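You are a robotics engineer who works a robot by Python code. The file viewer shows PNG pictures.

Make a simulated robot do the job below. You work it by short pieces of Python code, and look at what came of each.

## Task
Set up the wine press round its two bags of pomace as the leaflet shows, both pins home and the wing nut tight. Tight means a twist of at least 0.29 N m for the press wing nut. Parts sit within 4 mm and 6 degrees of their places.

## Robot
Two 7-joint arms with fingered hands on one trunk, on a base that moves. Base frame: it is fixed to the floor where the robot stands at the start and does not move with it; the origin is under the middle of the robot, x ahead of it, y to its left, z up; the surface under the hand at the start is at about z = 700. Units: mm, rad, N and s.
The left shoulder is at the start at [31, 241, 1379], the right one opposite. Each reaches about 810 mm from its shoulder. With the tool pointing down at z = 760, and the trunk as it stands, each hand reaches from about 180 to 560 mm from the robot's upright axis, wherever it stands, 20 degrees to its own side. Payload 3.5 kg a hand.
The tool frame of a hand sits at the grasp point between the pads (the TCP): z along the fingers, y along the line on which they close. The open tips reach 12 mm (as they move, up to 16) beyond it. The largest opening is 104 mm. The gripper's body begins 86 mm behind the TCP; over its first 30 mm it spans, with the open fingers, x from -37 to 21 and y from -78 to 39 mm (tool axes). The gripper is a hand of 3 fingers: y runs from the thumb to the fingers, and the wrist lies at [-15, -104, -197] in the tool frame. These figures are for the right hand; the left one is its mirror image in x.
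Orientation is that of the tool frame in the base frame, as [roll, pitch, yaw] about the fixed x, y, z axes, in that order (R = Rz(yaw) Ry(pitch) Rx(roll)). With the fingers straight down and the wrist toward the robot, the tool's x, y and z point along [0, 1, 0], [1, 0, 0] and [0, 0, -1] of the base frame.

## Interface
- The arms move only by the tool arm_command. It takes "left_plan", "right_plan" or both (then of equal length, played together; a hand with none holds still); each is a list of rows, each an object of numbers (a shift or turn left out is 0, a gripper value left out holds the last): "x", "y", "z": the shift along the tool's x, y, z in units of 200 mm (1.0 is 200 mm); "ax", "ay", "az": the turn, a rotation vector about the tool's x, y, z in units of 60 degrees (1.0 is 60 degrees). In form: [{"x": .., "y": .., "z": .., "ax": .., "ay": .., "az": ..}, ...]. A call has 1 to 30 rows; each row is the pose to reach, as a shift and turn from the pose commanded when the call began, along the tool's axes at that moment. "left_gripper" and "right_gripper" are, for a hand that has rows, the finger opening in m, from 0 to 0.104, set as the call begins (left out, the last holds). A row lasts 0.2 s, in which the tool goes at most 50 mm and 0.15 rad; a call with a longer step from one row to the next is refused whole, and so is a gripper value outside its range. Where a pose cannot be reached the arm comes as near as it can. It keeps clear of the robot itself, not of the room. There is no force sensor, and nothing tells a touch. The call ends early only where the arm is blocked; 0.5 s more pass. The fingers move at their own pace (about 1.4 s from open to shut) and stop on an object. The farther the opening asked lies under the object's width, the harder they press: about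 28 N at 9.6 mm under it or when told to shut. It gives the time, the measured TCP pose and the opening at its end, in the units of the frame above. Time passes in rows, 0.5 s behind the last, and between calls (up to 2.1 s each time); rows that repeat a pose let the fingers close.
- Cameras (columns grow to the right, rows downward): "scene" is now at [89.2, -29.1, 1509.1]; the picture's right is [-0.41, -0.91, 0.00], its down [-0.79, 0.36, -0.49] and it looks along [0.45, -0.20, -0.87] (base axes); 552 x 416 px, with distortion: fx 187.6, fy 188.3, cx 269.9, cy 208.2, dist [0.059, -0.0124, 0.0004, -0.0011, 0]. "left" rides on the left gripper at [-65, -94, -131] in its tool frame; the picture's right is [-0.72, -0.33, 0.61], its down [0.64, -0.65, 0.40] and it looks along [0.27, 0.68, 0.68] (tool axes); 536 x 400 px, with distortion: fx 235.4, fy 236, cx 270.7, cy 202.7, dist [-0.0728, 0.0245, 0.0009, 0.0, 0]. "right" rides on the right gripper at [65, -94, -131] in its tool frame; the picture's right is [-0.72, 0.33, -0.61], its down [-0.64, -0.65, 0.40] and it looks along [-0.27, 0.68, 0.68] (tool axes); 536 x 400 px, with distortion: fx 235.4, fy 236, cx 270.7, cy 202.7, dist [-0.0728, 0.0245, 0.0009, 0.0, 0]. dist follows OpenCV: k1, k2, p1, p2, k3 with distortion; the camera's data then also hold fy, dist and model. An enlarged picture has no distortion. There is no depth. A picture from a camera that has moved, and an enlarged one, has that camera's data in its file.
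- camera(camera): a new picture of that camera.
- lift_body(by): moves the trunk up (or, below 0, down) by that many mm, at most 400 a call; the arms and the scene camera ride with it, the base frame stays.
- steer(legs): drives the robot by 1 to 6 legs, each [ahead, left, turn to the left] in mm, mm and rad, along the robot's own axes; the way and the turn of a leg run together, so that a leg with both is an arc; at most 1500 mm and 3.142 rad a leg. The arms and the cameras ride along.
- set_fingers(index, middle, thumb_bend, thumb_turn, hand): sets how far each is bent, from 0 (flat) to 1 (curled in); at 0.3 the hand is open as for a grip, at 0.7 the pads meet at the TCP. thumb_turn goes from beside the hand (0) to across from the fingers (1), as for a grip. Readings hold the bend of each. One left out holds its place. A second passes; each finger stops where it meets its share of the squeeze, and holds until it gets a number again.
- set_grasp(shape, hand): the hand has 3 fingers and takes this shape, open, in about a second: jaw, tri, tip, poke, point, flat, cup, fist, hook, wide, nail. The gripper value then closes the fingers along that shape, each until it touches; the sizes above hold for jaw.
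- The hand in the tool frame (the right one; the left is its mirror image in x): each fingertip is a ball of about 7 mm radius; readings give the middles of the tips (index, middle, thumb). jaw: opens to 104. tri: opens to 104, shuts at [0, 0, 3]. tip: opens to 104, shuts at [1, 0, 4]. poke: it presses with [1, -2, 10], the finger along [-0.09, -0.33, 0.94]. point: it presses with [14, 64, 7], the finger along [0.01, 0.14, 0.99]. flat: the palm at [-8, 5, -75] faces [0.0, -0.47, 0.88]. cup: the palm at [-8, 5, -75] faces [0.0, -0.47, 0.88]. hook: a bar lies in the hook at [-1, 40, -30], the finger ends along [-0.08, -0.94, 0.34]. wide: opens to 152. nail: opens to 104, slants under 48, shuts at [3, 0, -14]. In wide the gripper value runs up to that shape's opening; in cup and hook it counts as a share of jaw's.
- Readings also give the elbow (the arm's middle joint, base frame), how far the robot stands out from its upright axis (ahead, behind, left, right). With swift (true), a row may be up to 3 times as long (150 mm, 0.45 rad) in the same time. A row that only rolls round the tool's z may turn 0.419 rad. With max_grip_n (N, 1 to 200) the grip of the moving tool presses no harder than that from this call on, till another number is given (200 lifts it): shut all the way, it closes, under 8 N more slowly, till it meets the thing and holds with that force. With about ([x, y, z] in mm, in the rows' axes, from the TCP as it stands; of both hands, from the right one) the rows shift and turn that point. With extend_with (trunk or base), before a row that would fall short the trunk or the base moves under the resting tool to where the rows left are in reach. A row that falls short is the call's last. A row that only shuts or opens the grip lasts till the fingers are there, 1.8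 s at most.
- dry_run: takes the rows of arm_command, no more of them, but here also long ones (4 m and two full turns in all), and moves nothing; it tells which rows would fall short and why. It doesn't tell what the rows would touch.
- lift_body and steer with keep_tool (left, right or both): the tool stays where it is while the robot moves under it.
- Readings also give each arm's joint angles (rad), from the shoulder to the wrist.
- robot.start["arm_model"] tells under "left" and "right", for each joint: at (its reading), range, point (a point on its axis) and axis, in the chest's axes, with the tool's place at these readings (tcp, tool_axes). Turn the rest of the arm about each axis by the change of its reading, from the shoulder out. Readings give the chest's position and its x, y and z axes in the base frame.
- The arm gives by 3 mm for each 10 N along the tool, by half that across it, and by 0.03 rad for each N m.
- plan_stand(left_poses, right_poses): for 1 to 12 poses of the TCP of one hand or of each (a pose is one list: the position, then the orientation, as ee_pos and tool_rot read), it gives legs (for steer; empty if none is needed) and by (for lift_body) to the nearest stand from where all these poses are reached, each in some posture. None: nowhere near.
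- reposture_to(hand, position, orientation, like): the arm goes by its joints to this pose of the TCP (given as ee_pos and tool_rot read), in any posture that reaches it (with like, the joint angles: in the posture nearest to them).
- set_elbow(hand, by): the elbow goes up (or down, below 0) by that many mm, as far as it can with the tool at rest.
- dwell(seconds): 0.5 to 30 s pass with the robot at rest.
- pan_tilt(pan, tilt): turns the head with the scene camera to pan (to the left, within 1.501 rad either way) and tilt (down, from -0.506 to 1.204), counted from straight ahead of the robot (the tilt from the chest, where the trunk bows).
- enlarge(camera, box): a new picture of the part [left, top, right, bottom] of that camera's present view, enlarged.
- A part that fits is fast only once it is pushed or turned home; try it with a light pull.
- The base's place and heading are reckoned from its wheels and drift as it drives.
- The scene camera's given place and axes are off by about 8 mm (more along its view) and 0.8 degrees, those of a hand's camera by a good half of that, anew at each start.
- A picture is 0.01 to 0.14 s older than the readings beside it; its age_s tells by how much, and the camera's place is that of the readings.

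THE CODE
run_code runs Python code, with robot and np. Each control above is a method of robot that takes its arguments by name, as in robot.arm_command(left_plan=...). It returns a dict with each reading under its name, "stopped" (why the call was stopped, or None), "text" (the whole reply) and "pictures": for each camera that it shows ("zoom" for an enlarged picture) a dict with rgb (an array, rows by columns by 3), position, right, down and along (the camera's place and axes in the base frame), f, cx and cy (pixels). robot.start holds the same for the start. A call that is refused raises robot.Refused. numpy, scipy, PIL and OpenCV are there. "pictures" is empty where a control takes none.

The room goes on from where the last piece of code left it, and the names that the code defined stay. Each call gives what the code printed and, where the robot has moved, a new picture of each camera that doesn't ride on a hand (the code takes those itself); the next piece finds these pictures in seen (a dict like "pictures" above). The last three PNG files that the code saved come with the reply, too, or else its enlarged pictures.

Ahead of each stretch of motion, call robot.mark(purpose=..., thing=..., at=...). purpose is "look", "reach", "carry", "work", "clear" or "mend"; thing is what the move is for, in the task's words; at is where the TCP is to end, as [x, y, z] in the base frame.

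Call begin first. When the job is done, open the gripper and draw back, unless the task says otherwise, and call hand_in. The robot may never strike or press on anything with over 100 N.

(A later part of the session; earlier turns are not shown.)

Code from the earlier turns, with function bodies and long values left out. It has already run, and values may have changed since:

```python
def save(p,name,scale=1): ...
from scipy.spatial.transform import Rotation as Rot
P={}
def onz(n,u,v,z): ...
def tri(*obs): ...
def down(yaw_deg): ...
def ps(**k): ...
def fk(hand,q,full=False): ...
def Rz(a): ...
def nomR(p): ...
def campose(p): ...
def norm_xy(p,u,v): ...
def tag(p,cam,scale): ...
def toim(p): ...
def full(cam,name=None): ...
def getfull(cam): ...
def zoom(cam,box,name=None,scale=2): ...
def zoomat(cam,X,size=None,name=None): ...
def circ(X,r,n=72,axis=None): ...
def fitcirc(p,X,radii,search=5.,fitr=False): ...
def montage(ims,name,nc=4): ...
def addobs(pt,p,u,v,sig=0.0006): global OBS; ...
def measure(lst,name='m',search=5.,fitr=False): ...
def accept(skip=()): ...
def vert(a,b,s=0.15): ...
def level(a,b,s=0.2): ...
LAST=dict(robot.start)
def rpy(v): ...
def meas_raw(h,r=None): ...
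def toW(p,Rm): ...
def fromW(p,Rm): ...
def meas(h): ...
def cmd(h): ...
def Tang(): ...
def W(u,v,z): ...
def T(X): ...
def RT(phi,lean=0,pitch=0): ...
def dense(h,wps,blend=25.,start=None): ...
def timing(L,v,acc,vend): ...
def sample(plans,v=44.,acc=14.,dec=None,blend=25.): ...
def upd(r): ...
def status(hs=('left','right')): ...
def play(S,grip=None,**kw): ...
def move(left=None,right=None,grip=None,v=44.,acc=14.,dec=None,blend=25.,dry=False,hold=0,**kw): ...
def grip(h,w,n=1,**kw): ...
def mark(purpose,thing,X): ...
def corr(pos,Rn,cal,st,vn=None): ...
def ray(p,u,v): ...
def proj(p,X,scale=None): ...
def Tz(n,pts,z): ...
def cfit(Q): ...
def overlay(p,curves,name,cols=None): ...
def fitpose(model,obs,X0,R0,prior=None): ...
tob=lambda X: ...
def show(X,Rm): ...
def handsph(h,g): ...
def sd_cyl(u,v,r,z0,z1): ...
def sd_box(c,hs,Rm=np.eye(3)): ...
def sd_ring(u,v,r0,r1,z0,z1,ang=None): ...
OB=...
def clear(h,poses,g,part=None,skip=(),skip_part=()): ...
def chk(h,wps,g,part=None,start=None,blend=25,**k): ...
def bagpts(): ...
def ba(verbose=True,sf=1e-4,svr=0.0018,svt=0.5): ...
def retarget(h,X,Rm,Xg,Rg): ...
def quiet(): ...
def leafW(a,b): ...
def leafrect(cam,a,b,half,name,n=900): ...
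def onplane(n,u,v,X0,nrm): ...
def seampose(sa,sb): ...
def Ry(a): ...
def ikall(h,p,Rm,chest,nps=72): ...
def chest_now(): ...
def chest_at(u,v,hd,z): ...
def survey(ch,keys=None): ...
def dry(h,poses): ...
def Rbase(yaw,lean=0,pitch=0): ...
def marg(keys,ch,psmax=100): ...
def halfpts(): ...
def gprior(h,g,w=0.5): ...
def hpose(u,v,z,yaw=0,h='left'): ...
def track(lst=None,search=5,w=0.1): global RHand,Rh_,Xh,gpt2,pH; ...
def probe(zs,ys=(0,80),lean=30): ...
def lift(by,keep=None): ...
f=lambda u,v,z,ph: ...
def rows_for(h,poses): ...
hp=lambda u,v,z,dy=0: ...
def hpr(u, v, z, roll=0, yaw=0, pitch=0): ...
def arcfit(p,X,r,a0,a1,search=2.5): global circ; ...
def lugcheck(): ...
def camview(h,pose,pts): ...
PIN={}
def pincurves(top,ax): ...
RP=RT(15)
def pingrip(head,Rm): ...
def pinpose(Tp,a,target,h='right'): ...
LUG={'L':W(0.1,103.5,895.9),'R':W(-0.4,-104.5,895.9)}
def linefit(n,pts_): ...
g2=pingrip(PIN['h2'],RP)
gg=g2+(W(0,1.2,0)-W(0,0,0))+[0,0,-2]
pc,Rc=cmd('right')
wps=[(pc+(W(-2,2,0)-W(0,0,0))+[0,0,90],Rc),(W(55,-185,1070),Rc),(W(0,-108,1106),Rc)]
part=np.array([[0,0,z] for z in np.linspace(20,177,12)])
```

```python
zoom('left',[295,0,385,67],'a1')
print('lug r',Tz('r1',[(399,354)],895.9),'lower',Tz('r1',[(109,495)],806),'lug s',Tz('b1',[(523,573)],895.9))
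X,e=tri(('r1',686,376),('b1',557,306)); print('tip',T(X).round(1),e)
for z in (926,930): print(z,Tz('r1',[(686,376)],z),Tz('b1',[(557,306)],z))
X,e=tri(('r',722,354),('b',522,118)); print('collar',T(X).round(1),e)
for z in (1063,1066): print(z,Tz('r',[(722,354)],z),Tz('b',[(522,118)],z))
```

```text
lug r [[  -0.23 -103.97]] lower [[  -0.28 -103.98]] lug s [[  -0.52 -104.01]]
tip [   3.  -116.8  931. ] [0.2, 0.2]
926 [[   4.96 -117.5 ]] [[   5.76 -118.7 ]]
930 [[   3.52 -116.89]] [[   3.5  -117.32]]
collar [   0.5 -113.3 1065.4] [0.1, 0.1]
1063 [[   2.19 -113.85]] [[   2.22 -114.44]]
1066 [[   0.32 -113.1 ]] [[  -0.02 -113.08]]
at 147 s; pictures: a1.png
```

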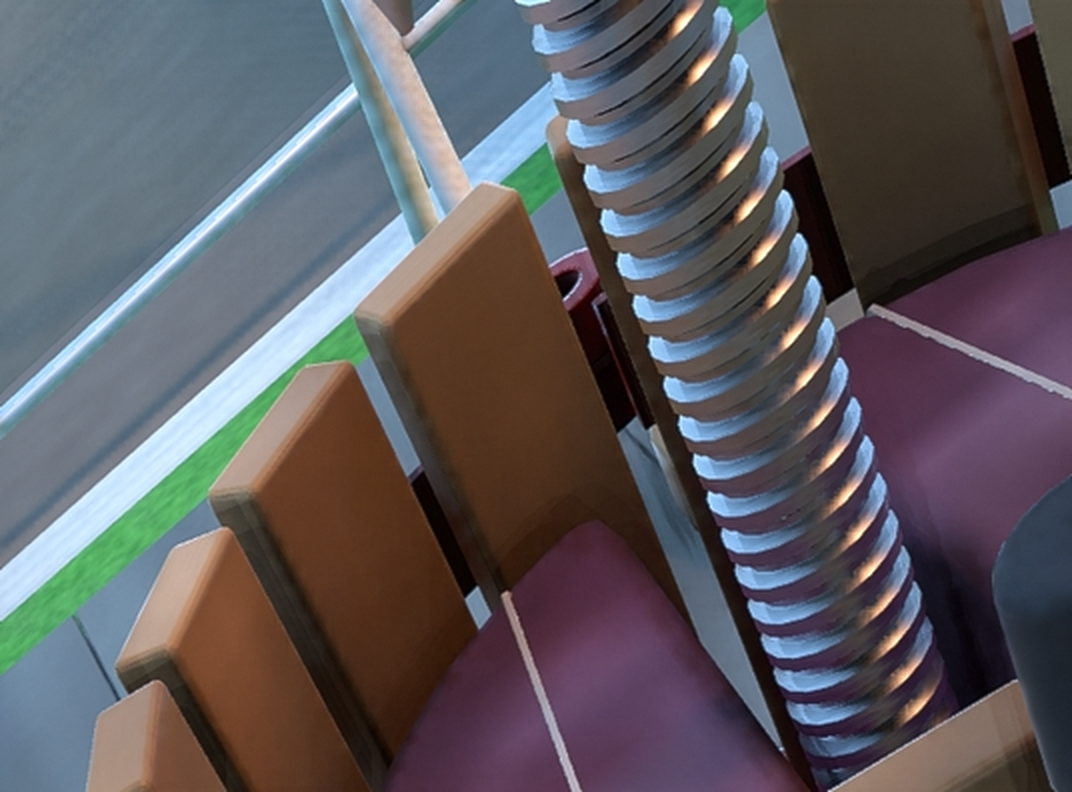

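```python
Tp,e=tri(('r1',686,376),('b1',557,306),('a1',408,32)); print('tip',T(Tp).round(1),e)
Cp,e=tri(('r',722,354),('b',522,118))
Tp=W(3.3,-117.0,930.5); Cp=W(0.8,-113.4,1064.7)
a=(Cp-Tp)/np.linalg.norm(Cp-Tp)
LUG['R']=W(-0.3,-104.0,895.9)
def pinpose2(Tp,a,target,h='right',k=0.6):
    D=Rot.align_vectors([[0,0,1.]],[a])[0].as_matrix(); pm,Rm=meas(h); pc,Rc=cmd(h); p=k*pm+(1-k)*pc
    return target+D@(p-Tp),D@Rc
p1,R1=pinpose2(Tp,a,LUG['R']+[0,0,4])
print(T(p1))
move(right=[(p1+[0,0,14],R1),(p1,R1)],v=14,acc=5,blend=8)
zoomat('scene',W(0,-104,900),90,'b1'); zoomat('right',W(0,-104,900),60,'r1'); zoomat('scene',W(0,-106,970),200,'b'); zoomat('right',W(0,-106,990),170,'r')
montage([toim(P[k]).resize((536,400)) for k in ('b','r')],'m',2); toim(P['b1']).save('b1.png'); toim(P['r1']).save('r1.png')
```

```text
tip [   3.2 -116.9  930.7] [0.2, 0.2, 0.1]
[  -1.29 -100.83 1075.54]
EXTRA {"right joints allow a turn about the tool's z of": [2.269, -3.491]}
t 148.3 rows 5
right T [  -2.3 -100.4 1077. ] err [-1.   0.4  1.5] [ 0.02 -0.02 -0.02] grip 10.7 q [ 0.96  0.65 -1.02  2.08  0.83 -1.35  0.59] elbow T [-291. -333. 1195.]
at 148 s; pictures: scene, m.png, b1.png, r1.png
```

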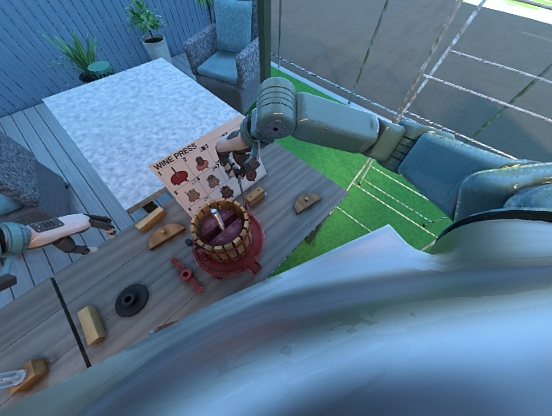

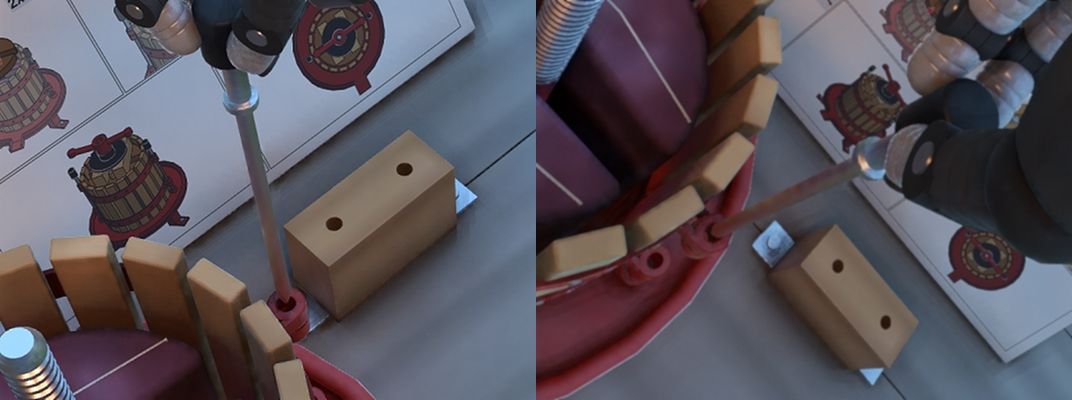

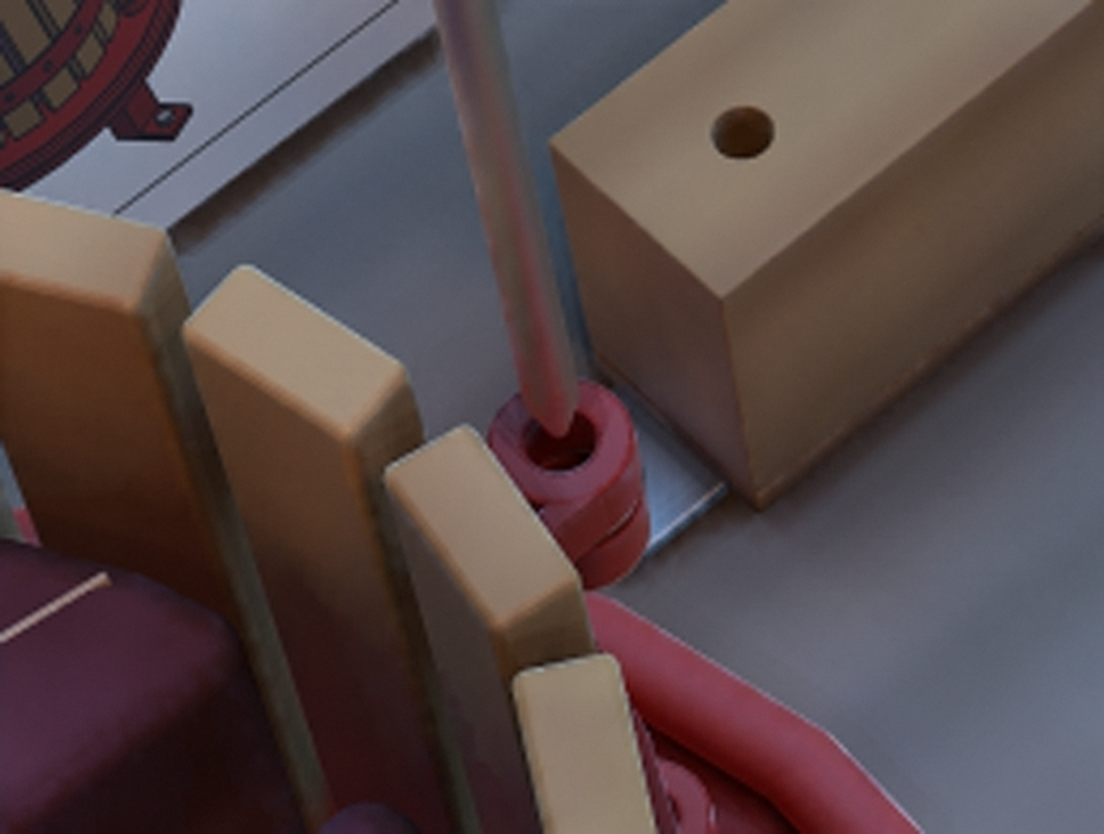

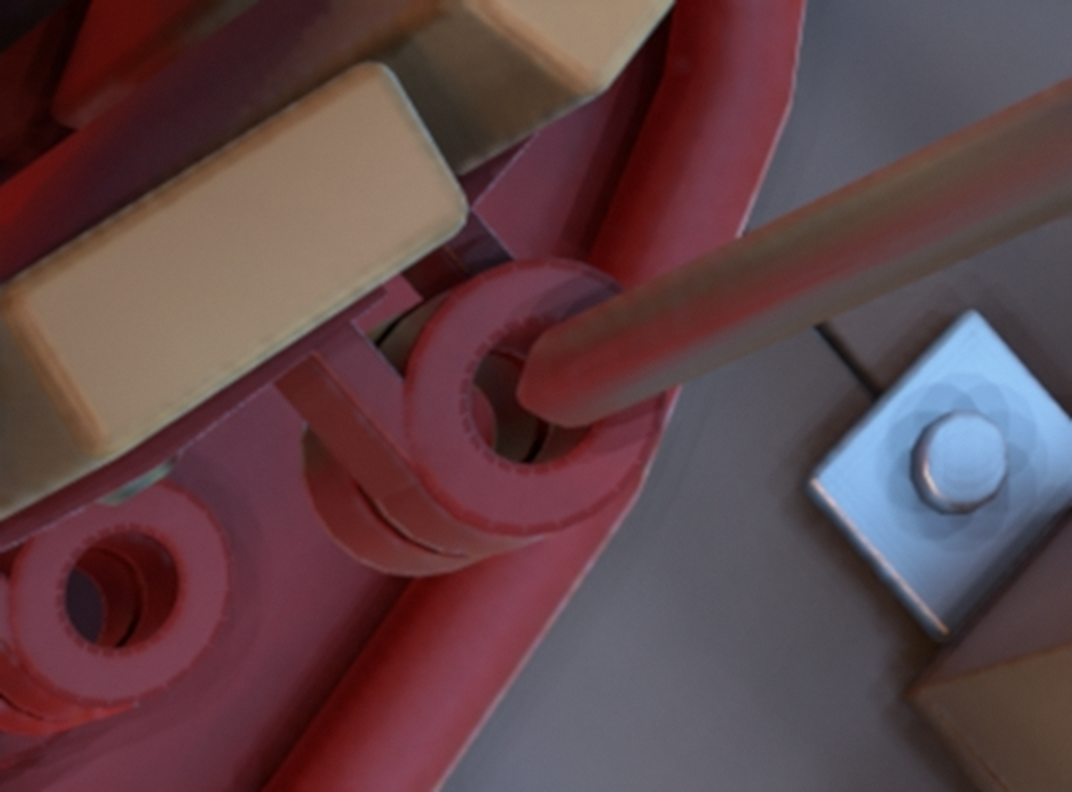

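```python
print('lug r',Tz('r1',[(535,394)],895.9),'lug s',Tz('b1',[(560,441)],895.9))
X,e=tri(('r1',530,390),('b1',560,431)); print('tip',T(X).round(1),e)
print(Tz('r1',[(530,390)],901.6),Tz('b1',[(560,431)],901.6))
print(Tz('r',[(2*(874-536),2*160*0.99)],1035.8),Tz('b',[(240*1104/536,99*834/400)],1035.8))
```

```text
lug r [[   1.03 -104.32]] lug s [[  -0.64 -103.88]]
tip [   0.4 -104.2  896.4] [0.5, 0.5]
[[  -0.95 -103.25]] [[  -2.69 -102.98]]
[[  -0.7  -104.62]] [[  -2.06 -103.4 ]]
at 148 s; pictures: none, as the robot has not moved
```

```python
pc,Rc=cmd('right')
dW=lambda u,v,z=0: W(u,v,z)-W(0,0,0)
p2=pc+dW(1.6,-0.8)
S=[(p2+[0,0,-z],Rc) for z in (2,6,13,24,38,53,67,79,87,90)]
play({'right':S})
zoomat('right',W(0,-104,840),100,'r1'); zoomat('scene',W(0,-104,880),130,'b1')
```

```text
EXTRA {"right joints allow a turn about the tool's z of": [1.222, -3.316]}
t 150.7 rows 10
right T [  -0.2 -102.3  986.4] err [-0.5 -0.7  0.9] [ 0.02 -0.02 -0.02] grip 10.7 q [ 0.79  0.64 -1.1   1.95  0.67 -1.14  0.53] elbow T [-316. -320. 1160.]
at 151 s; pictures: scene, r1.png, b1.png
```

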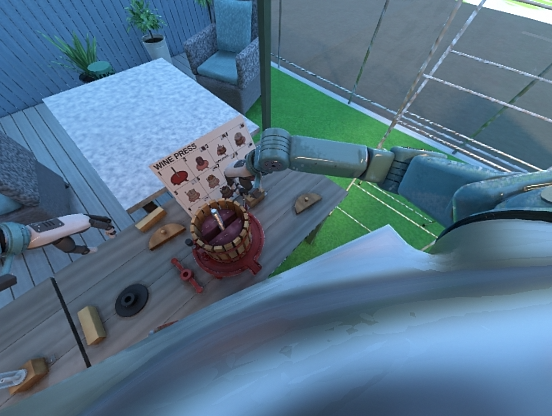

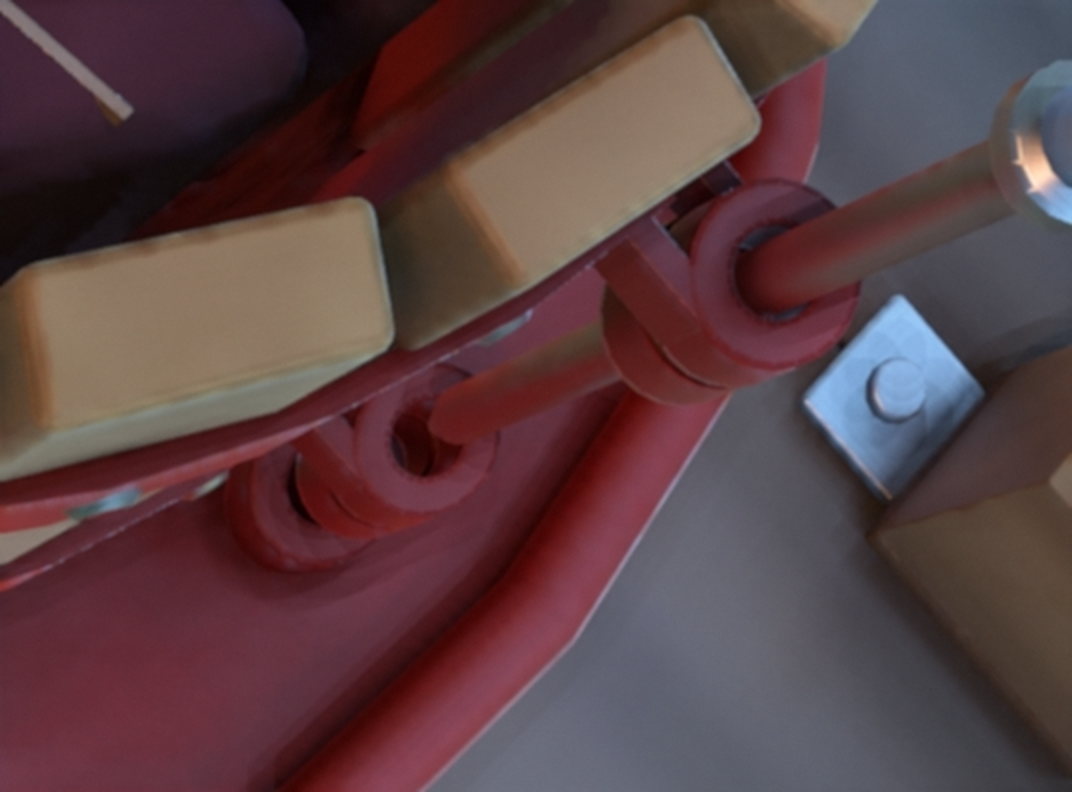

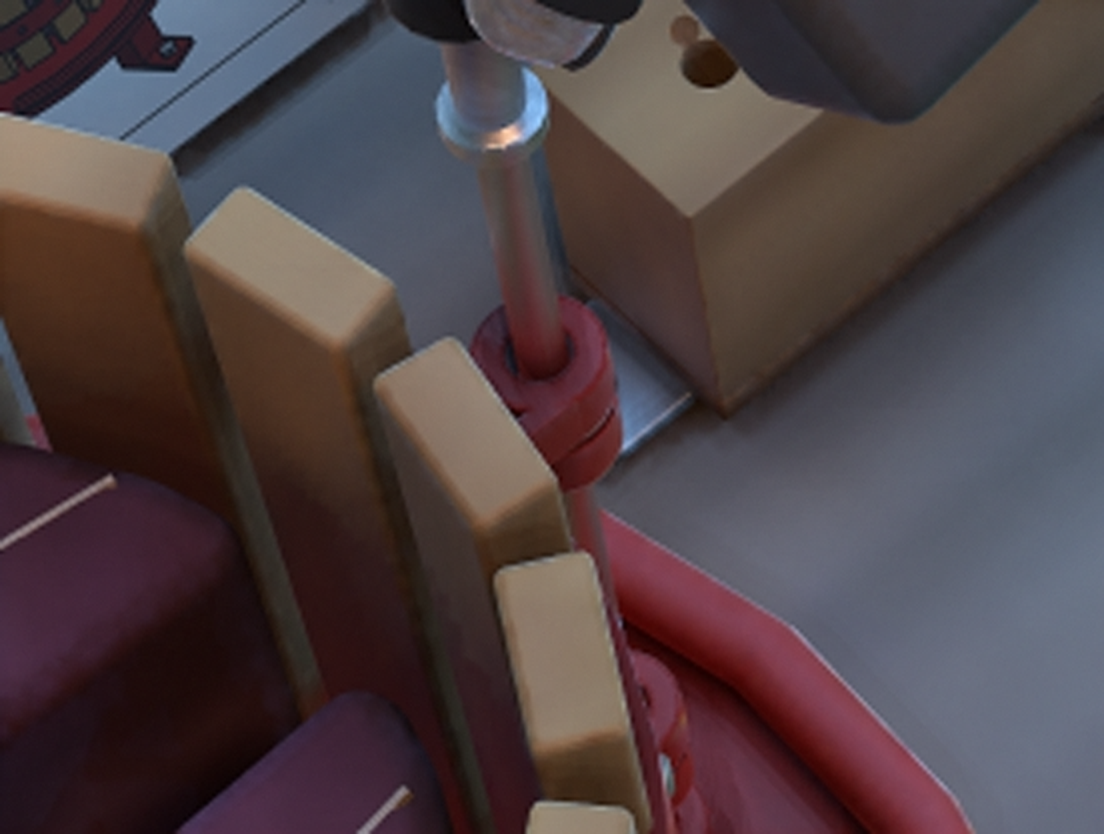

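```python
pc,Rc=cmd('right')
mark('work','right pin',pc+[0,0,-51])
play({'right':[(pc+[0,0,-z],Rc) for z in (4,11,20,29,37,44,48,51)]})
zoomat('right',W(0,-104,850),130,'r1'); zoomat('scene',W(0,-104,900),100,'b1')
```

```text
EXTRA {"right joints allow a turn about the tool's z of": [1.571, -3.142]}
t 152.8 rows 8
right T [   0.3 -101.5  937.5] err [0.  0.1 3. ] [ 0.04 -0.31  0.03] grip 10.7 q [ 0.72  0.61 -1.13  1.84  0.59 -1.02  0.51] elbow T [-322. -310. 1142.]
at 153 s; pictures: scene, r1.png, b1.png
```

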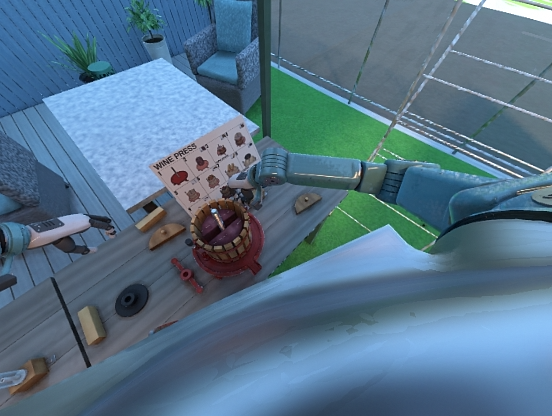

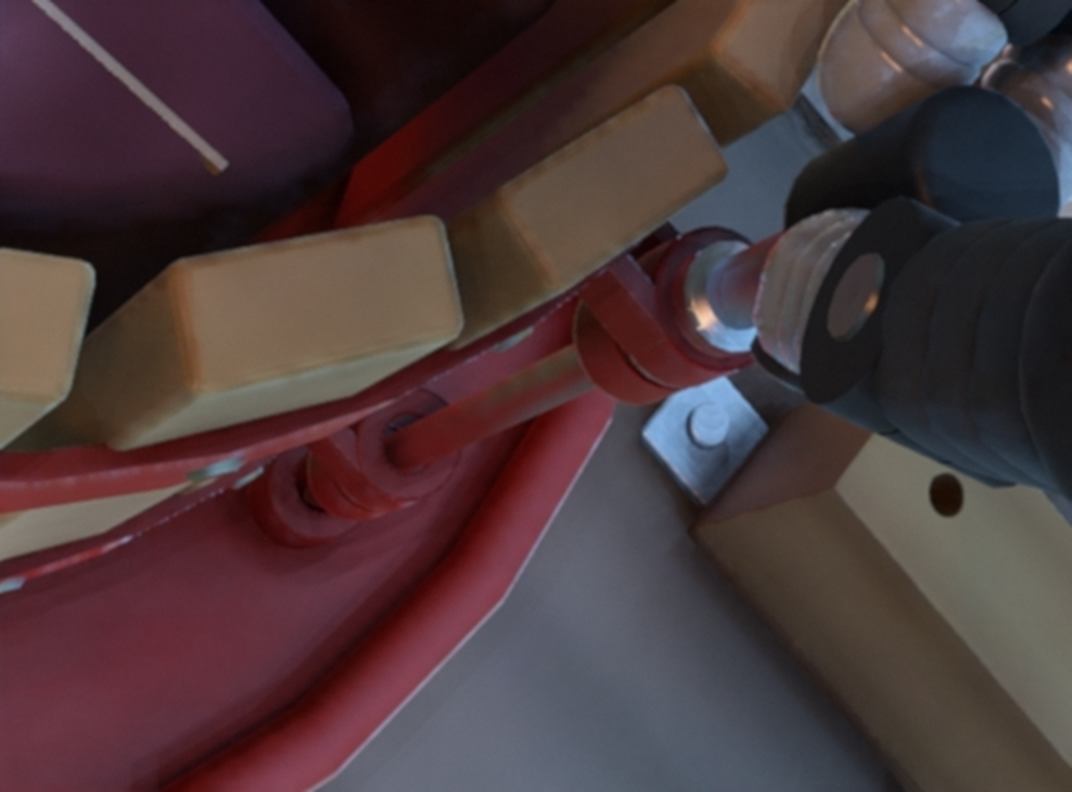

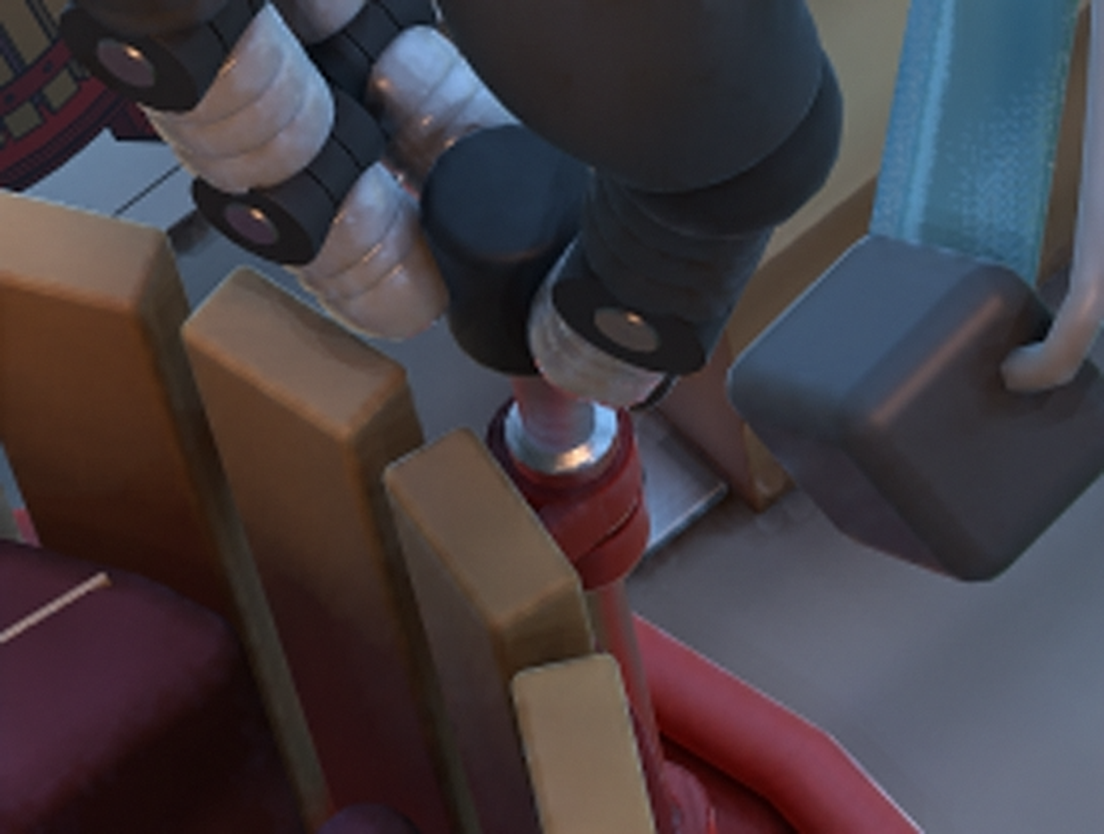

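```python
OB['pinR']=sd_cyl(0,-104,9,896,946)
cp,cR=chest_now(); print(T(cp).round(1), Rot.from_matrix(Rz(-Tang())@cR).as_euler('ZYX',degrees=True).round(1), LAST['trunk travel left (down, up)'])
def chz(z):
    k=np.clip((1300-z)/110,0,1)
    return cp+cR[:,0]*[1,1,0]*39*k+[0,0,z-cp[2]], cR@Ry(0.1*k)
def best(h,p,Rm,ch):
    s=ikall(h,p,Rm,ch,36); s=[x for x in s if x[3][2]<ch[0][2]+60]
    return round(max([x[0] for x in s]),2) if s else -1
print('phis',list(range(-150,181,30)))
for z in (1340,1290,1240,1190):
    ch=chz(z); print('chest',z)
    for nm,h,X in [('b2 pick','right',(-86,-381,735)),('front place R','right',(-40,0,918)),('front place R hi','right',(-45,0,970)),('rear place R','right',(40,0,918)),('b1 pick','left',(229,167,735)),('rear place L','left',(40,0,918)),('front place L','left',(-40,0,918)),('far blk','left',(312,175,730)),('near blk','left',(65,480,730)),('blk L near','left',(-26,30,930)),('blk L far','left',(26,30,930)),('blk R near','left',(-26,-30,930)),('blk R far','left',(26,-30,930))]:
        print('  %-17s'%nm,' '.join('%5.2f'%best(h,W(*X),RT(f),ch) for f in range(-150,181,30)))
```

```text
[-365.3  125.4 1339.8] [-20.7   2.6   0. ] [-435.0, 319.0]
phis [-150, -120, -90, -60, -30, 0, 30, 60, 90, 120, 150, 180]
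chest 1340
  b2 pick           -1.00 -1.00  0.83  1.02  1.01  0.79 -1.00 -1.00 -1.00 -1.00 -1.00 -1.00
  front place R      0.16  0.15  0.22  0.32  0.47  0.57  0.61  0.77  0.80  0.61  0.41  0.23
  front place R hi   0.20  0.17  0.21  0.30  0.43  0.43  0.47  0.63  0.85  0.68  0.48  0.30
  rear place R      -1.00 -1.00  0.11  0.30  0.49  0.67  0.75  0.72  0.56  0.18 -1.00 -1.00
  b1 pick           -1.00 -1.00 -1.00 -1.00 -1.00 -1.00 -1.00 -1.00 -1.00 -1.00 -1.00 -1.00
  rear place L       0.56  0.77  0.89  0.80  0.76  0.52  0.36  0.21  0.05 -1.00 -1.00 -1.00
  front place L      0.67  0.83  0.70  0.59  0.60  0.41  0.27  0.17  0.15  0.15  0.27  0.47
  far blk           -1.00 -1.00 -1.00 -1.00 -1.00 -1.00 -1.00 -1.00 -1.00 -1.00 -1.00 -1.00
  near blk          -1.00 -1.00 -1.00  0.79  1.10  1.05  1.03  0.86  0.63  0.75 -1.00 -1.00
  blk L near         0.78  0.85  0.63  0.51  0.51  0.39  0.32  0.24  0.22  0.28  0.38  0.58
  blk L far          0.71  0.90  0.80  0.64  0.62  0.49  0.40  0.29  0.22  0.21  0.28  0.48
  blk R near         0.57  0.74  0.80  0.68  0.59  0.36  0.21  0.11  0.01 -1.00  0.01  0.33
  blk R far          0.48  0.70  0.81  0.80  0.67  0.46  0.28  0.13 -1.00 -1.00 -1.00 -1.00
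chest 1290
  b2 pick           -1.00  0.65  0.74  1.03  1.18  1.13  0.78 -1.00 -1.00 -1.00 -1.00 -1.00
  front place R      0.19  0.16  0.21  0.30  0.43  0.44  0.48  0.64  0.84  0.67  0.47  0.29
  front place R hi   0.23  0.19  0.21  0.28  0.43  0.33  0.36  0.53  0.76  0.71  0.50  0.32
  rear place R      -1.00 -1.00  0.15  0.29  0.49  0.69  0.79  0.76  0.62  0.37 -1.00 -1.00
  b1 pick           -1.00 -1.00 -1.00  0.42  0.83  0.81  0.58 -1.00 -1.00 -1.00 -1.00 -1.00
  rear place L       0.64  0.83  0.83  0.67  0.65  0.48  0.35  0.23  0.14  0.04 -1.00  0.38
  front place L      0.72  0.79  0.57  0.46  0.48  0.37  0.24  0.17  0.16  0.21  0.32  0.52
  far blk           -1.00 -1.00 -1.00 -1.00 -1.00 -1.00 -1.00 -1.00 -1.00 -1.00 -1.00 -1.00
  near blk           0.20  0.49  0.82  1.12  1.11  0.94  0.87  0.73  0.57  0.68  0.67  0.52
  blk L near         0.82  0.73  0.51  0.38  0.38  0.42  0.30  0.26  0.26  0.30  0.41  0.61
  blk L far          0.78  0.93  0.68  0.52  0.49  0.47  0.37  0.28  0.23  0.24  0.35  0.53
  blk R near         0.62  0.78  0.68  0.56  0.56  0.35  0.21  0.13  0.06  0.07  0.19  0.40
  blk R far          0.56  0.75  0.85  0.69  0.67  0.45  0.27  0.16  0.03 -1.00 -1.00  0.28
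chest 1240
  b2 pick            0.51  0.59  0.65  0.89  0.90  1.05  1.16  0.78 -1.00 -1.00 -1.00 -1.00
  front place R      0.23  0.18  0.19  0.27  0.40  0.29  0.32  0.48  0.71  0.72  0.52  0.33
  front place R hi   0.24  0.21  0.23  0.31  0.32  0.21  0.24  0.40  0.63  0.74  0.53  0.34
  rear place R      -1.00  0.05  0.15  0.28  0.45  0.60  0.65  0.82  0.70  0.49  0.23 -1.00
  b1 pick           -1.00 -1.00  0.43  0.99  1.06  0.97  0.76  0.56 -1.00 -1.00 -1.00 -1.00
  rear place L       0.73  0.90  0.67  0.51  0.49  0.46  0.34  0.25  0.19  0.18  0.27  0.48
  front place L      0.77  0.63  0.42  0.31  0.33  0.33  0.22  0.17  0.19  0.25  0.38  0.58
  far blk           -1.00 -1.00 -1.00 -1.00  0.54  0.65 -1.00 -1.00 -1.00 -1.00 -1.00 -1.00
  near blk           0.70  0.88  1.16  1.09  0.82  0.70  0.63  0.64  0.54  0.55  0.62  0.65
  blk L near         0.81  0.57  0.36  0.23  0.24  0.38  0.32  0.27  0.27  0.32  0.46  0.66
  blk L far          0.78  0.76  0.52  0.37  0.35  0.44  0.38  0.30  0.26  0.29  0.42  0.61
  blk R near         0.68  0.75  0.53  0.42  0.45  0.35  0.21  0.14  0.11  0.14  0.28  0.48
  blk R far          0.64  0.82  0.69  0.55  0.55  0.43  0.26  0.16  0.10  0.08  0.18  0.41
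chest 1190
  b2 pick            0.43  0.49  0.53  0.66  0.68  0.82  1.06  1.05  0.74  0.51  0.43  0.45
  front place R      0.25  0.21  0.22  0.28  0.30  0.18  0.20  0.35  0.58  0.75  0.54  0.35
  front place R hi   0.21  0.02  0.01  0.07  0.24  0.13  0.15  0.30  0.53  0.77  0.57  0.38
  rear place R       0.05  0.08  0.16  0.27  0.44  0.48  0.52  0.70  0.75  0.56  0.33  0.13
  b1 pick           -1.00 -1.00  0.96  1.18  1.00  0.91  0.66  0.56  0.45 -1.00 -1.00 -1.00
  rear place L       0.78  0.78  0.53  0.38  0.37  0.48  0.31  0.24  0.20  0.22  0.33  0.55
  front place L      0.74  0.50  0.29  0.19  0.22  0.36  0.25  0.20  0.20  0.26  0.42  0.62
  far blk           -1.00 -1.00 -1.00  0.66  1.01  0.97  0.79 -1.00 -1.00 -1.00 -1.00 -1.00
  near blk           0.65  0.87  1.08  0.76  0.67  0.50  0.43  0.46  0.50  0.49  0.51  0.55
  blk L near         0.68  0.45  0.24  0.11  0.13  0.28  0.24  0.21  0.23  0.33  0.49  0.66
  blk L far          0.81  0.63  0.40  0.25  0.23  0.31  0.28  0.21  0.19  0.33  0.40  0.60
  blk R near         0.72  0.63  0.41  0.30  0.34  0.33  0.21  0.14  0.12  0.17  0.32  0.52
  blk R far          0.70  0.81  0.57  0.43  0.44  0.43  0.28  0.17  0.12  0.14  0.26  0.47
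at 153 s; pictures: none, as the robot has not moved
```

```python
def RTz(y): return Rz(Tang()+np.radians(y))
B={'left':(W(228.7,167.4,739.9),RTz(-6.5)),'right':(W(-86.3,-381.0,739.9),RTz(-10.07))}
aa=np.linspace(-1,1,15)*np.arccos(11/75.3)
ol=np.vstack([np.stack([75.3*np.cos(aa)-40.5,75.3*np.sin(aa)],1),np.stack([np.full(13,-29.5),np.linspace(74.5,-74.5,15)[1:-1]],1)])
BOARD=np.vstack([np.c_[ol,np.full(len(ol),z)] for z in (-20.3,-37.6)])
BM={'L':(-29.5,74.5,-20.3),'R':(-29.5,-74.5,-20.3),'Lb':(-29.5,74.5,-37.6),'Rb':(-29.5,-74.5,-37.6),'k':(0,0,0)}
RK={'left':RT(-80,8),'right':RT(-80,8)}
def knobgrip(h,X,Rm): return X+[0,0,-5.5]+Rm[:,0]*(1.8 if h=='right' else -1.8)
GK={h:knobgrip(h,B[h][0],RK[h]) for h in B}
goal={'left':(W(41.3,0,922.6),RTz(0)),'right':(W(-41.3,0,922.6),RTz(180))}
for h in B:
    D=goal[h][1]@B[h][1].T; pg=(goal[h][0]+D@(GK[h]-B[h][0]),D@RK[h])
    part=((BOARD@B[h][1].T+B[h][0])-GK[h])@RK[h]
    print(h,T(pg[0]).round(1)); clear(h,[pg],10,part); clear(h,[pg],30)
pc,Rc=cmd('right')
wr=[(pc+[0,0,42],Rc),(W(-25,-190,985),RT(-15,4)),(GK['right']+[0,0,150],RK['right'])]
wl=[(GK['left']+[0,0,150],RK['left'])]
chk('right',wr,34); chk('left',wl,31)
move(left=wl,right=wr,dry=True)
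```

```text
left [ 39.6  -0.5 917.4]
clear (mm, step of 1, sphere): {('hand', 'spindle'): (19.4, 0, 0), ('hand', 'bagR'): (18.8, 0, 10), ('hand', 'rear'): (13.7, 0, 11), ('part', 'spindle'): (2.8, 0, 21), ('part', 'bagR'): (0.2, 0, 50), ('part', 'bagF'): (23.8, 0, 23), ('part', 'rear'): (4.4, 0, 7), ('part', 'front'): (12.8, 0, 0), ('part', 'pinL'): (22.3, 0, 14), ('part', 'pinR'): (22.8, 0, 0)}
clear (mm, step of 1, sphere): {('hand', 'spindle'): (20.8, 0, 0), ('hand', 'bagR'): (18.8, 0, 10), ('hand', 'rear'): (8.6, 0, 11)}
right [-43.   -0.6 916.8]
clear (mm, step of 1, sphere): {('hand', 'spindle'): (22.2, 0, 0), ('hand', 'bagF'): (18.9, 0, 0), ('hand', 'front'): (13.5, 0, 7), ('part', 'spindle'): (2.8, 0, 21), ('part', 'bagR'): (23.8, 0, 14), ('part', 'bagF'): (0.2, 0, 55), ('part', 'rear'): (12.8, 0, 14), ('part', 'front'): (4.4, 0, 7), ('part', 'pinL'): (22.3, 0, 0), ('part', 'pinR'): (22.8, 0, 14)}
clear (mm, step of 1, sphere): {('hand', 'spindle'): (22.2, 0, 16), ('hand', 'bagF'): (18.9, 0, 0), ('hand', 'front'): (8.2, 0, 7)}
clear (mm, step of 151, sphere): {('hand', 'rear'): (1.5, 0, 6), ('hand', 'front'): (11.7, 0, 0), ('hand', 'pinR'): (5.2, 0, 0)}
clear (mm, step of 39, sphere): {}
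17 rows: every row is in reach
left fingertips at the last pose, as now bent (base frame): [[670.0, -203.0, 882.0], [687.0, -206.0, 880.0], [685.0, -156.0, 882.0]]
right fingertips at the last pose, as now bent (base frame): [[203.0, -597.0, 880.0], [186.0, -596.0, 883.0], [202.0, -574.0, 882.0]]
at 153 s; pictures: scene
```

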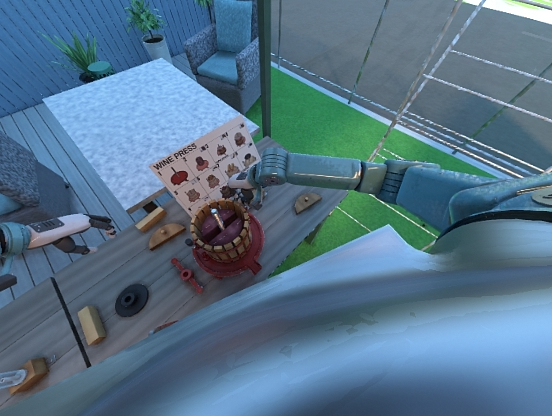

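```python
pc,Rc=cmd('right')
mark('clear','right pin',pc+[0,0,42])
play({'right':[(pc+[0,0,3],Rc),(pc+[0,0,5],Rc)]},{'right':34})
mark('reach','half-boards',GK['right'])
move(left=wl,right=wr)
lift(-118)
zoomat('left',B['left'][0]+[0,0,-10],190,'a'); zoomat('right',B['right'][0]+[0,0,-10],190,'r'); zoomat('scene',W(0,0,900),330,'b')
```

```text
EXTRA {"right joints allow a turn about the tool's z of": [1.571, -3.142]}
t 153.7 rows 2
right T [  -0.8 -102.7  939.6] err [-1.2 -1.   0.1] [ 0.05 -0.13  0.04] grip 22.1 q [ 0.72  0.61 -1.12  1.85  0.59 -1.03  0.51] elbow T [-322. -311. 1142.]
EXTRA {"left joints allow a turn about the tool's z of": [0.0, -2.443], "right joints allow a turn about the tool's z of": [1.396, -2.618]}
t 157.6 rows 17
left T [225.9 165.8 886.6] err [-1.1 -1.3  1.9] [-0.32 -0.03 -0.03] grip 31.3 q [ 1.01  0.39 -0.97  0.46  1.74 -1.08 -1.29] elbow T [   1.  345. 1188.]
right T [ -84.8 -381.5  885.6] err [-0.2 -0.8  1.5] [-0.    0.14 -0.08] grip 35.8 q [ 0.55  0.67 -0.82  1.52  0.18 -1.63  1.58] elbow T [-361. -315. 1134.]
left moved [   0.4    1.6 -119. ]
right moved [  -0.2   -0.6 -118.1]
t 159.6 chest [130.3, -32.2, 1222.7] [0.7511, -0.6502, -0.114] out [606.0, 240.0, 421.0, 436.0] [100.7, -8.4, -0.713]
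left T [225.7 167.5 767.6] err [0. 0. 0.] [0. 0. 0.] grip 31.3 q [ 0.83  0.41 -0.45  0.81  1.25 -1.23 -1.13] elbow T [  -8.  363. 1024.]
right T [ -84.8 -382.1  767.5] err [0. 0. 0.] [0. 0. 0.] grip 35.8 q [ 0.33  0.43 -0.33  1.64 -0.19 -1.66  1.24] elbow T [-369. -255.  955.]
at 160 s; pictures: scene, a.png, r.png, b.png
```

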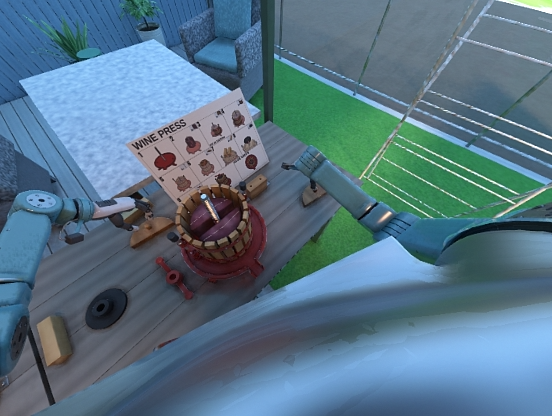

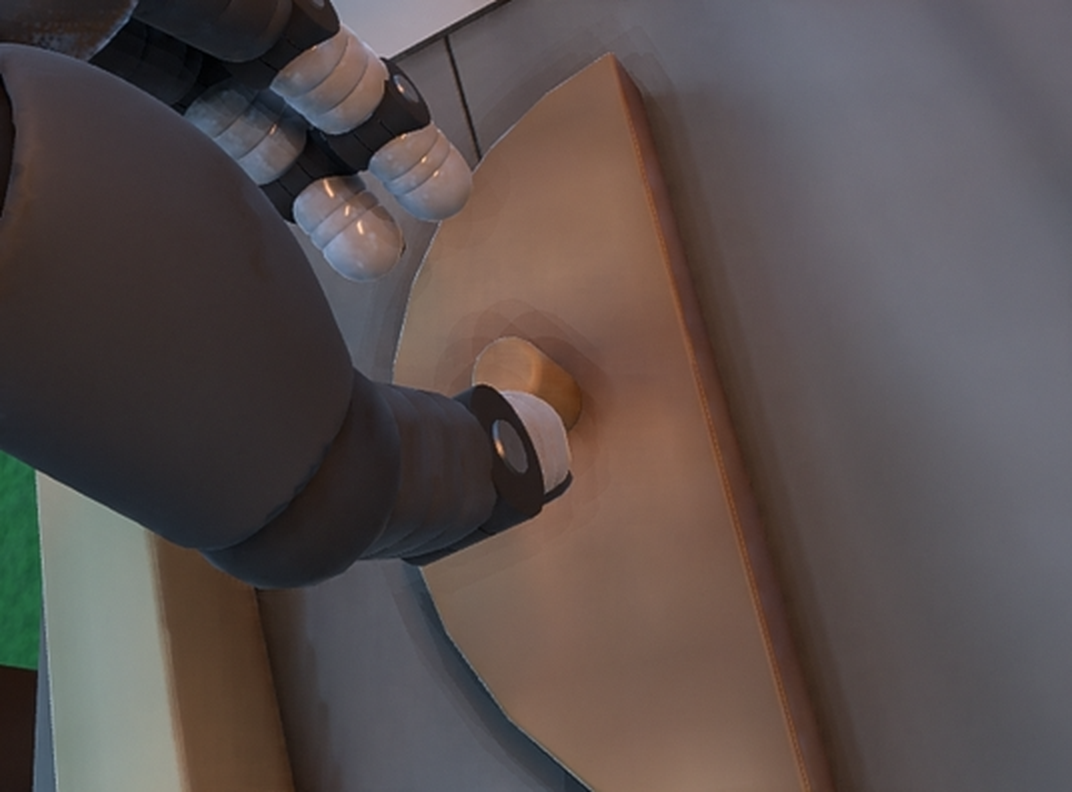

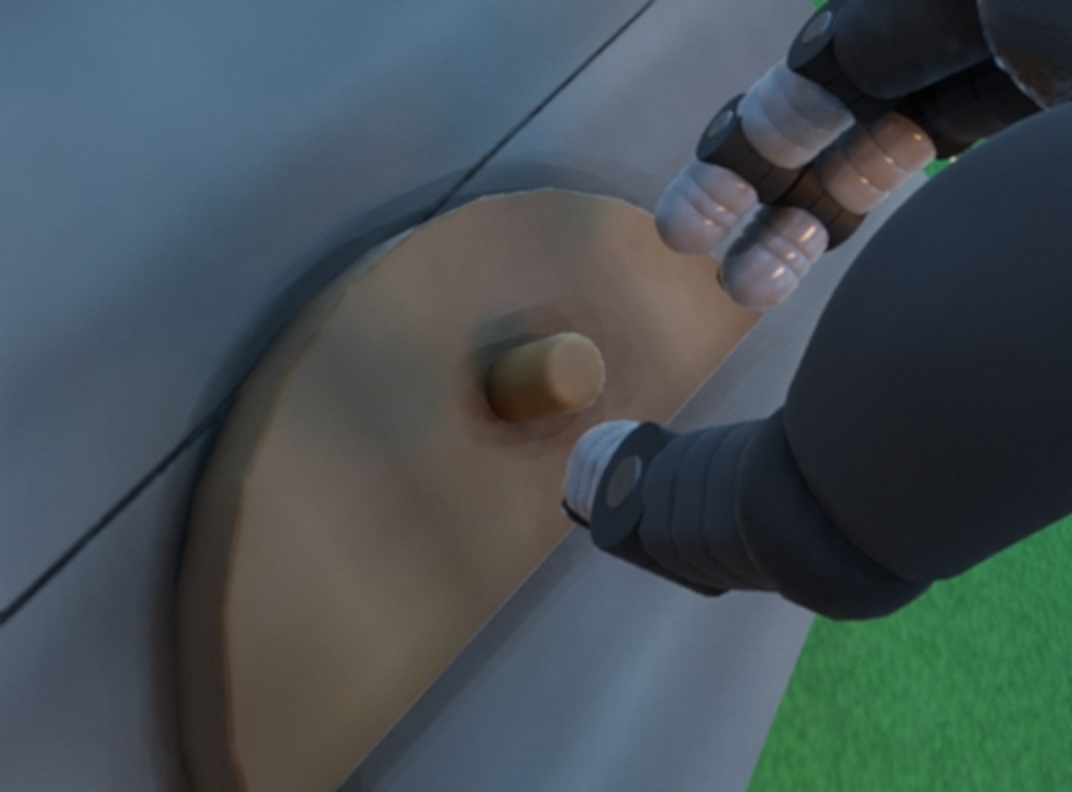

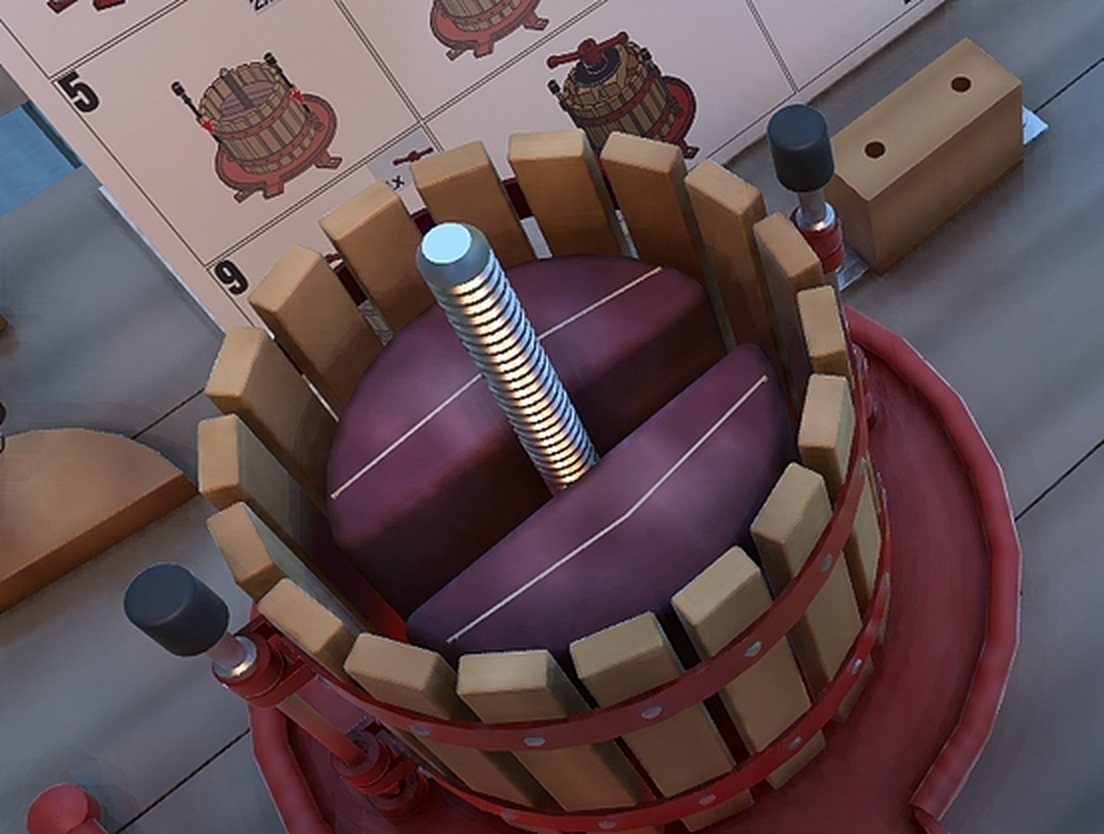

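```python
print('knob L',Tz('a',[(505,372)],739.9),'corner',Tz('a',[(612,54)],719.6),'knob R',Tz('r',[(578,371)],739.9),'top',Tz('b',[(446,243)],994.2))
print('edge L',Tz('a',[(612,54),(806,785)],719.6),'edge R',Tz('r',[(764,311),(340,788)],719.6))
print('pin heads',Tz('b',[(169,594),(797,128)],944.5))
```

```text
knob L [[229.14 168.1 ]] corner [[192.3   97.76]] knob R [[ -85.5  -381.57]] top [[-0.02  0.18]]
edge L [[192.3   97.76]
 [207.63 235.7 ]] edge R [[-125.88 -450.25]
 [-103.73 -315.92]]
pin heads [[  -1.24  102.94]
 [  -0.88 -104.85]]
at 160 s; pictures: none, as the robot has not moved
```

```python
B['left']=(W(229.0,167.9,739.9),RTz(-6.4)); B['right']=(W(-85.7,-381.4,739.9),RTz(-9.8))
GK={h:knobgrip(h,B[h][0],RK[h])+[0,0,-1] for h in B}
mark('reach','half-boards',GK['left'])
move(left=[(GK['left'],RK['left'])],right=[(GK['right'],RK['right'])],v=16,acc=6)
play({h:[cmd(h)] for h in B},{'left':0,'right':0},max_grip_n=14)
print(LAST['left_fingertips'],LAST['right_fingertips'])
zoomat('left',B['left'][0]+[0,0,-10],230,'a'); zoomat('right',B['right'][0]+[0,0,-10],230,'r'); zoomat('scene',B['left'][0],220,'b')
```

```text
EXTRA {"left joints allow a turn about the tool's z of": [0.0, -2.443], "right joints allow a turn about the tool's z of": [1.396, -2.793]}
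t 161.0 rows 5
left T [227.1 166.3 733.6] err [-0.1 -1.3 -0.1] [-0.11  0.12  0.11] grip 31.7 q [ 0.89  0.33 -0.44  0.55  1.26 -1.16 -1.31] elbow T [   0.  336. 1032.]
right T [ -83.  -380.5  733.1] err [ 0.9  0.6 -0. ] [-0.04  0.02 -0.13] grip 35.8 q [ 0.32  0.4  -0.35  1.52 -0.22 -1.56  1.29] elbow T [-369. -245.  950.]
EXTRA {"left joints allow a turn about the tool's z of": [0.0, -2.443], "right joints allow a turn about the tool's z of": [1.396, -2.793]}
t 162.9 rows 1
left T [227.  166.6 733.2] err [-0.3 -0.9 -0.5] [-0.16  0.05  0.11] grip 5.0 q [ 0.89  0.33 -0.44  0.55  1.26 -1.16 -1.31] elbow T [   0.  336. 1032.]
right T [ -83.  -380.5  733.5] err [0.9 0.6 0.4] [-0.15 -0.   -0.12] grip 7.5 q [ 0.32  0.4  -0.35  1.53 -0.22 -1.56  1.29] elbow T [-369. -245.  950.]
[[-5.1, 6.3, 4.1], [10.7, 9.2, 3.9], [0.3, -10.3, 2.3]] [[6.2, 8.5, 3.8], [-10.4, 7.3, 4.0], [0.3, -14.0, 2.7]]
at 163 s; pictures: scene, a.png, r.png, b.png
```

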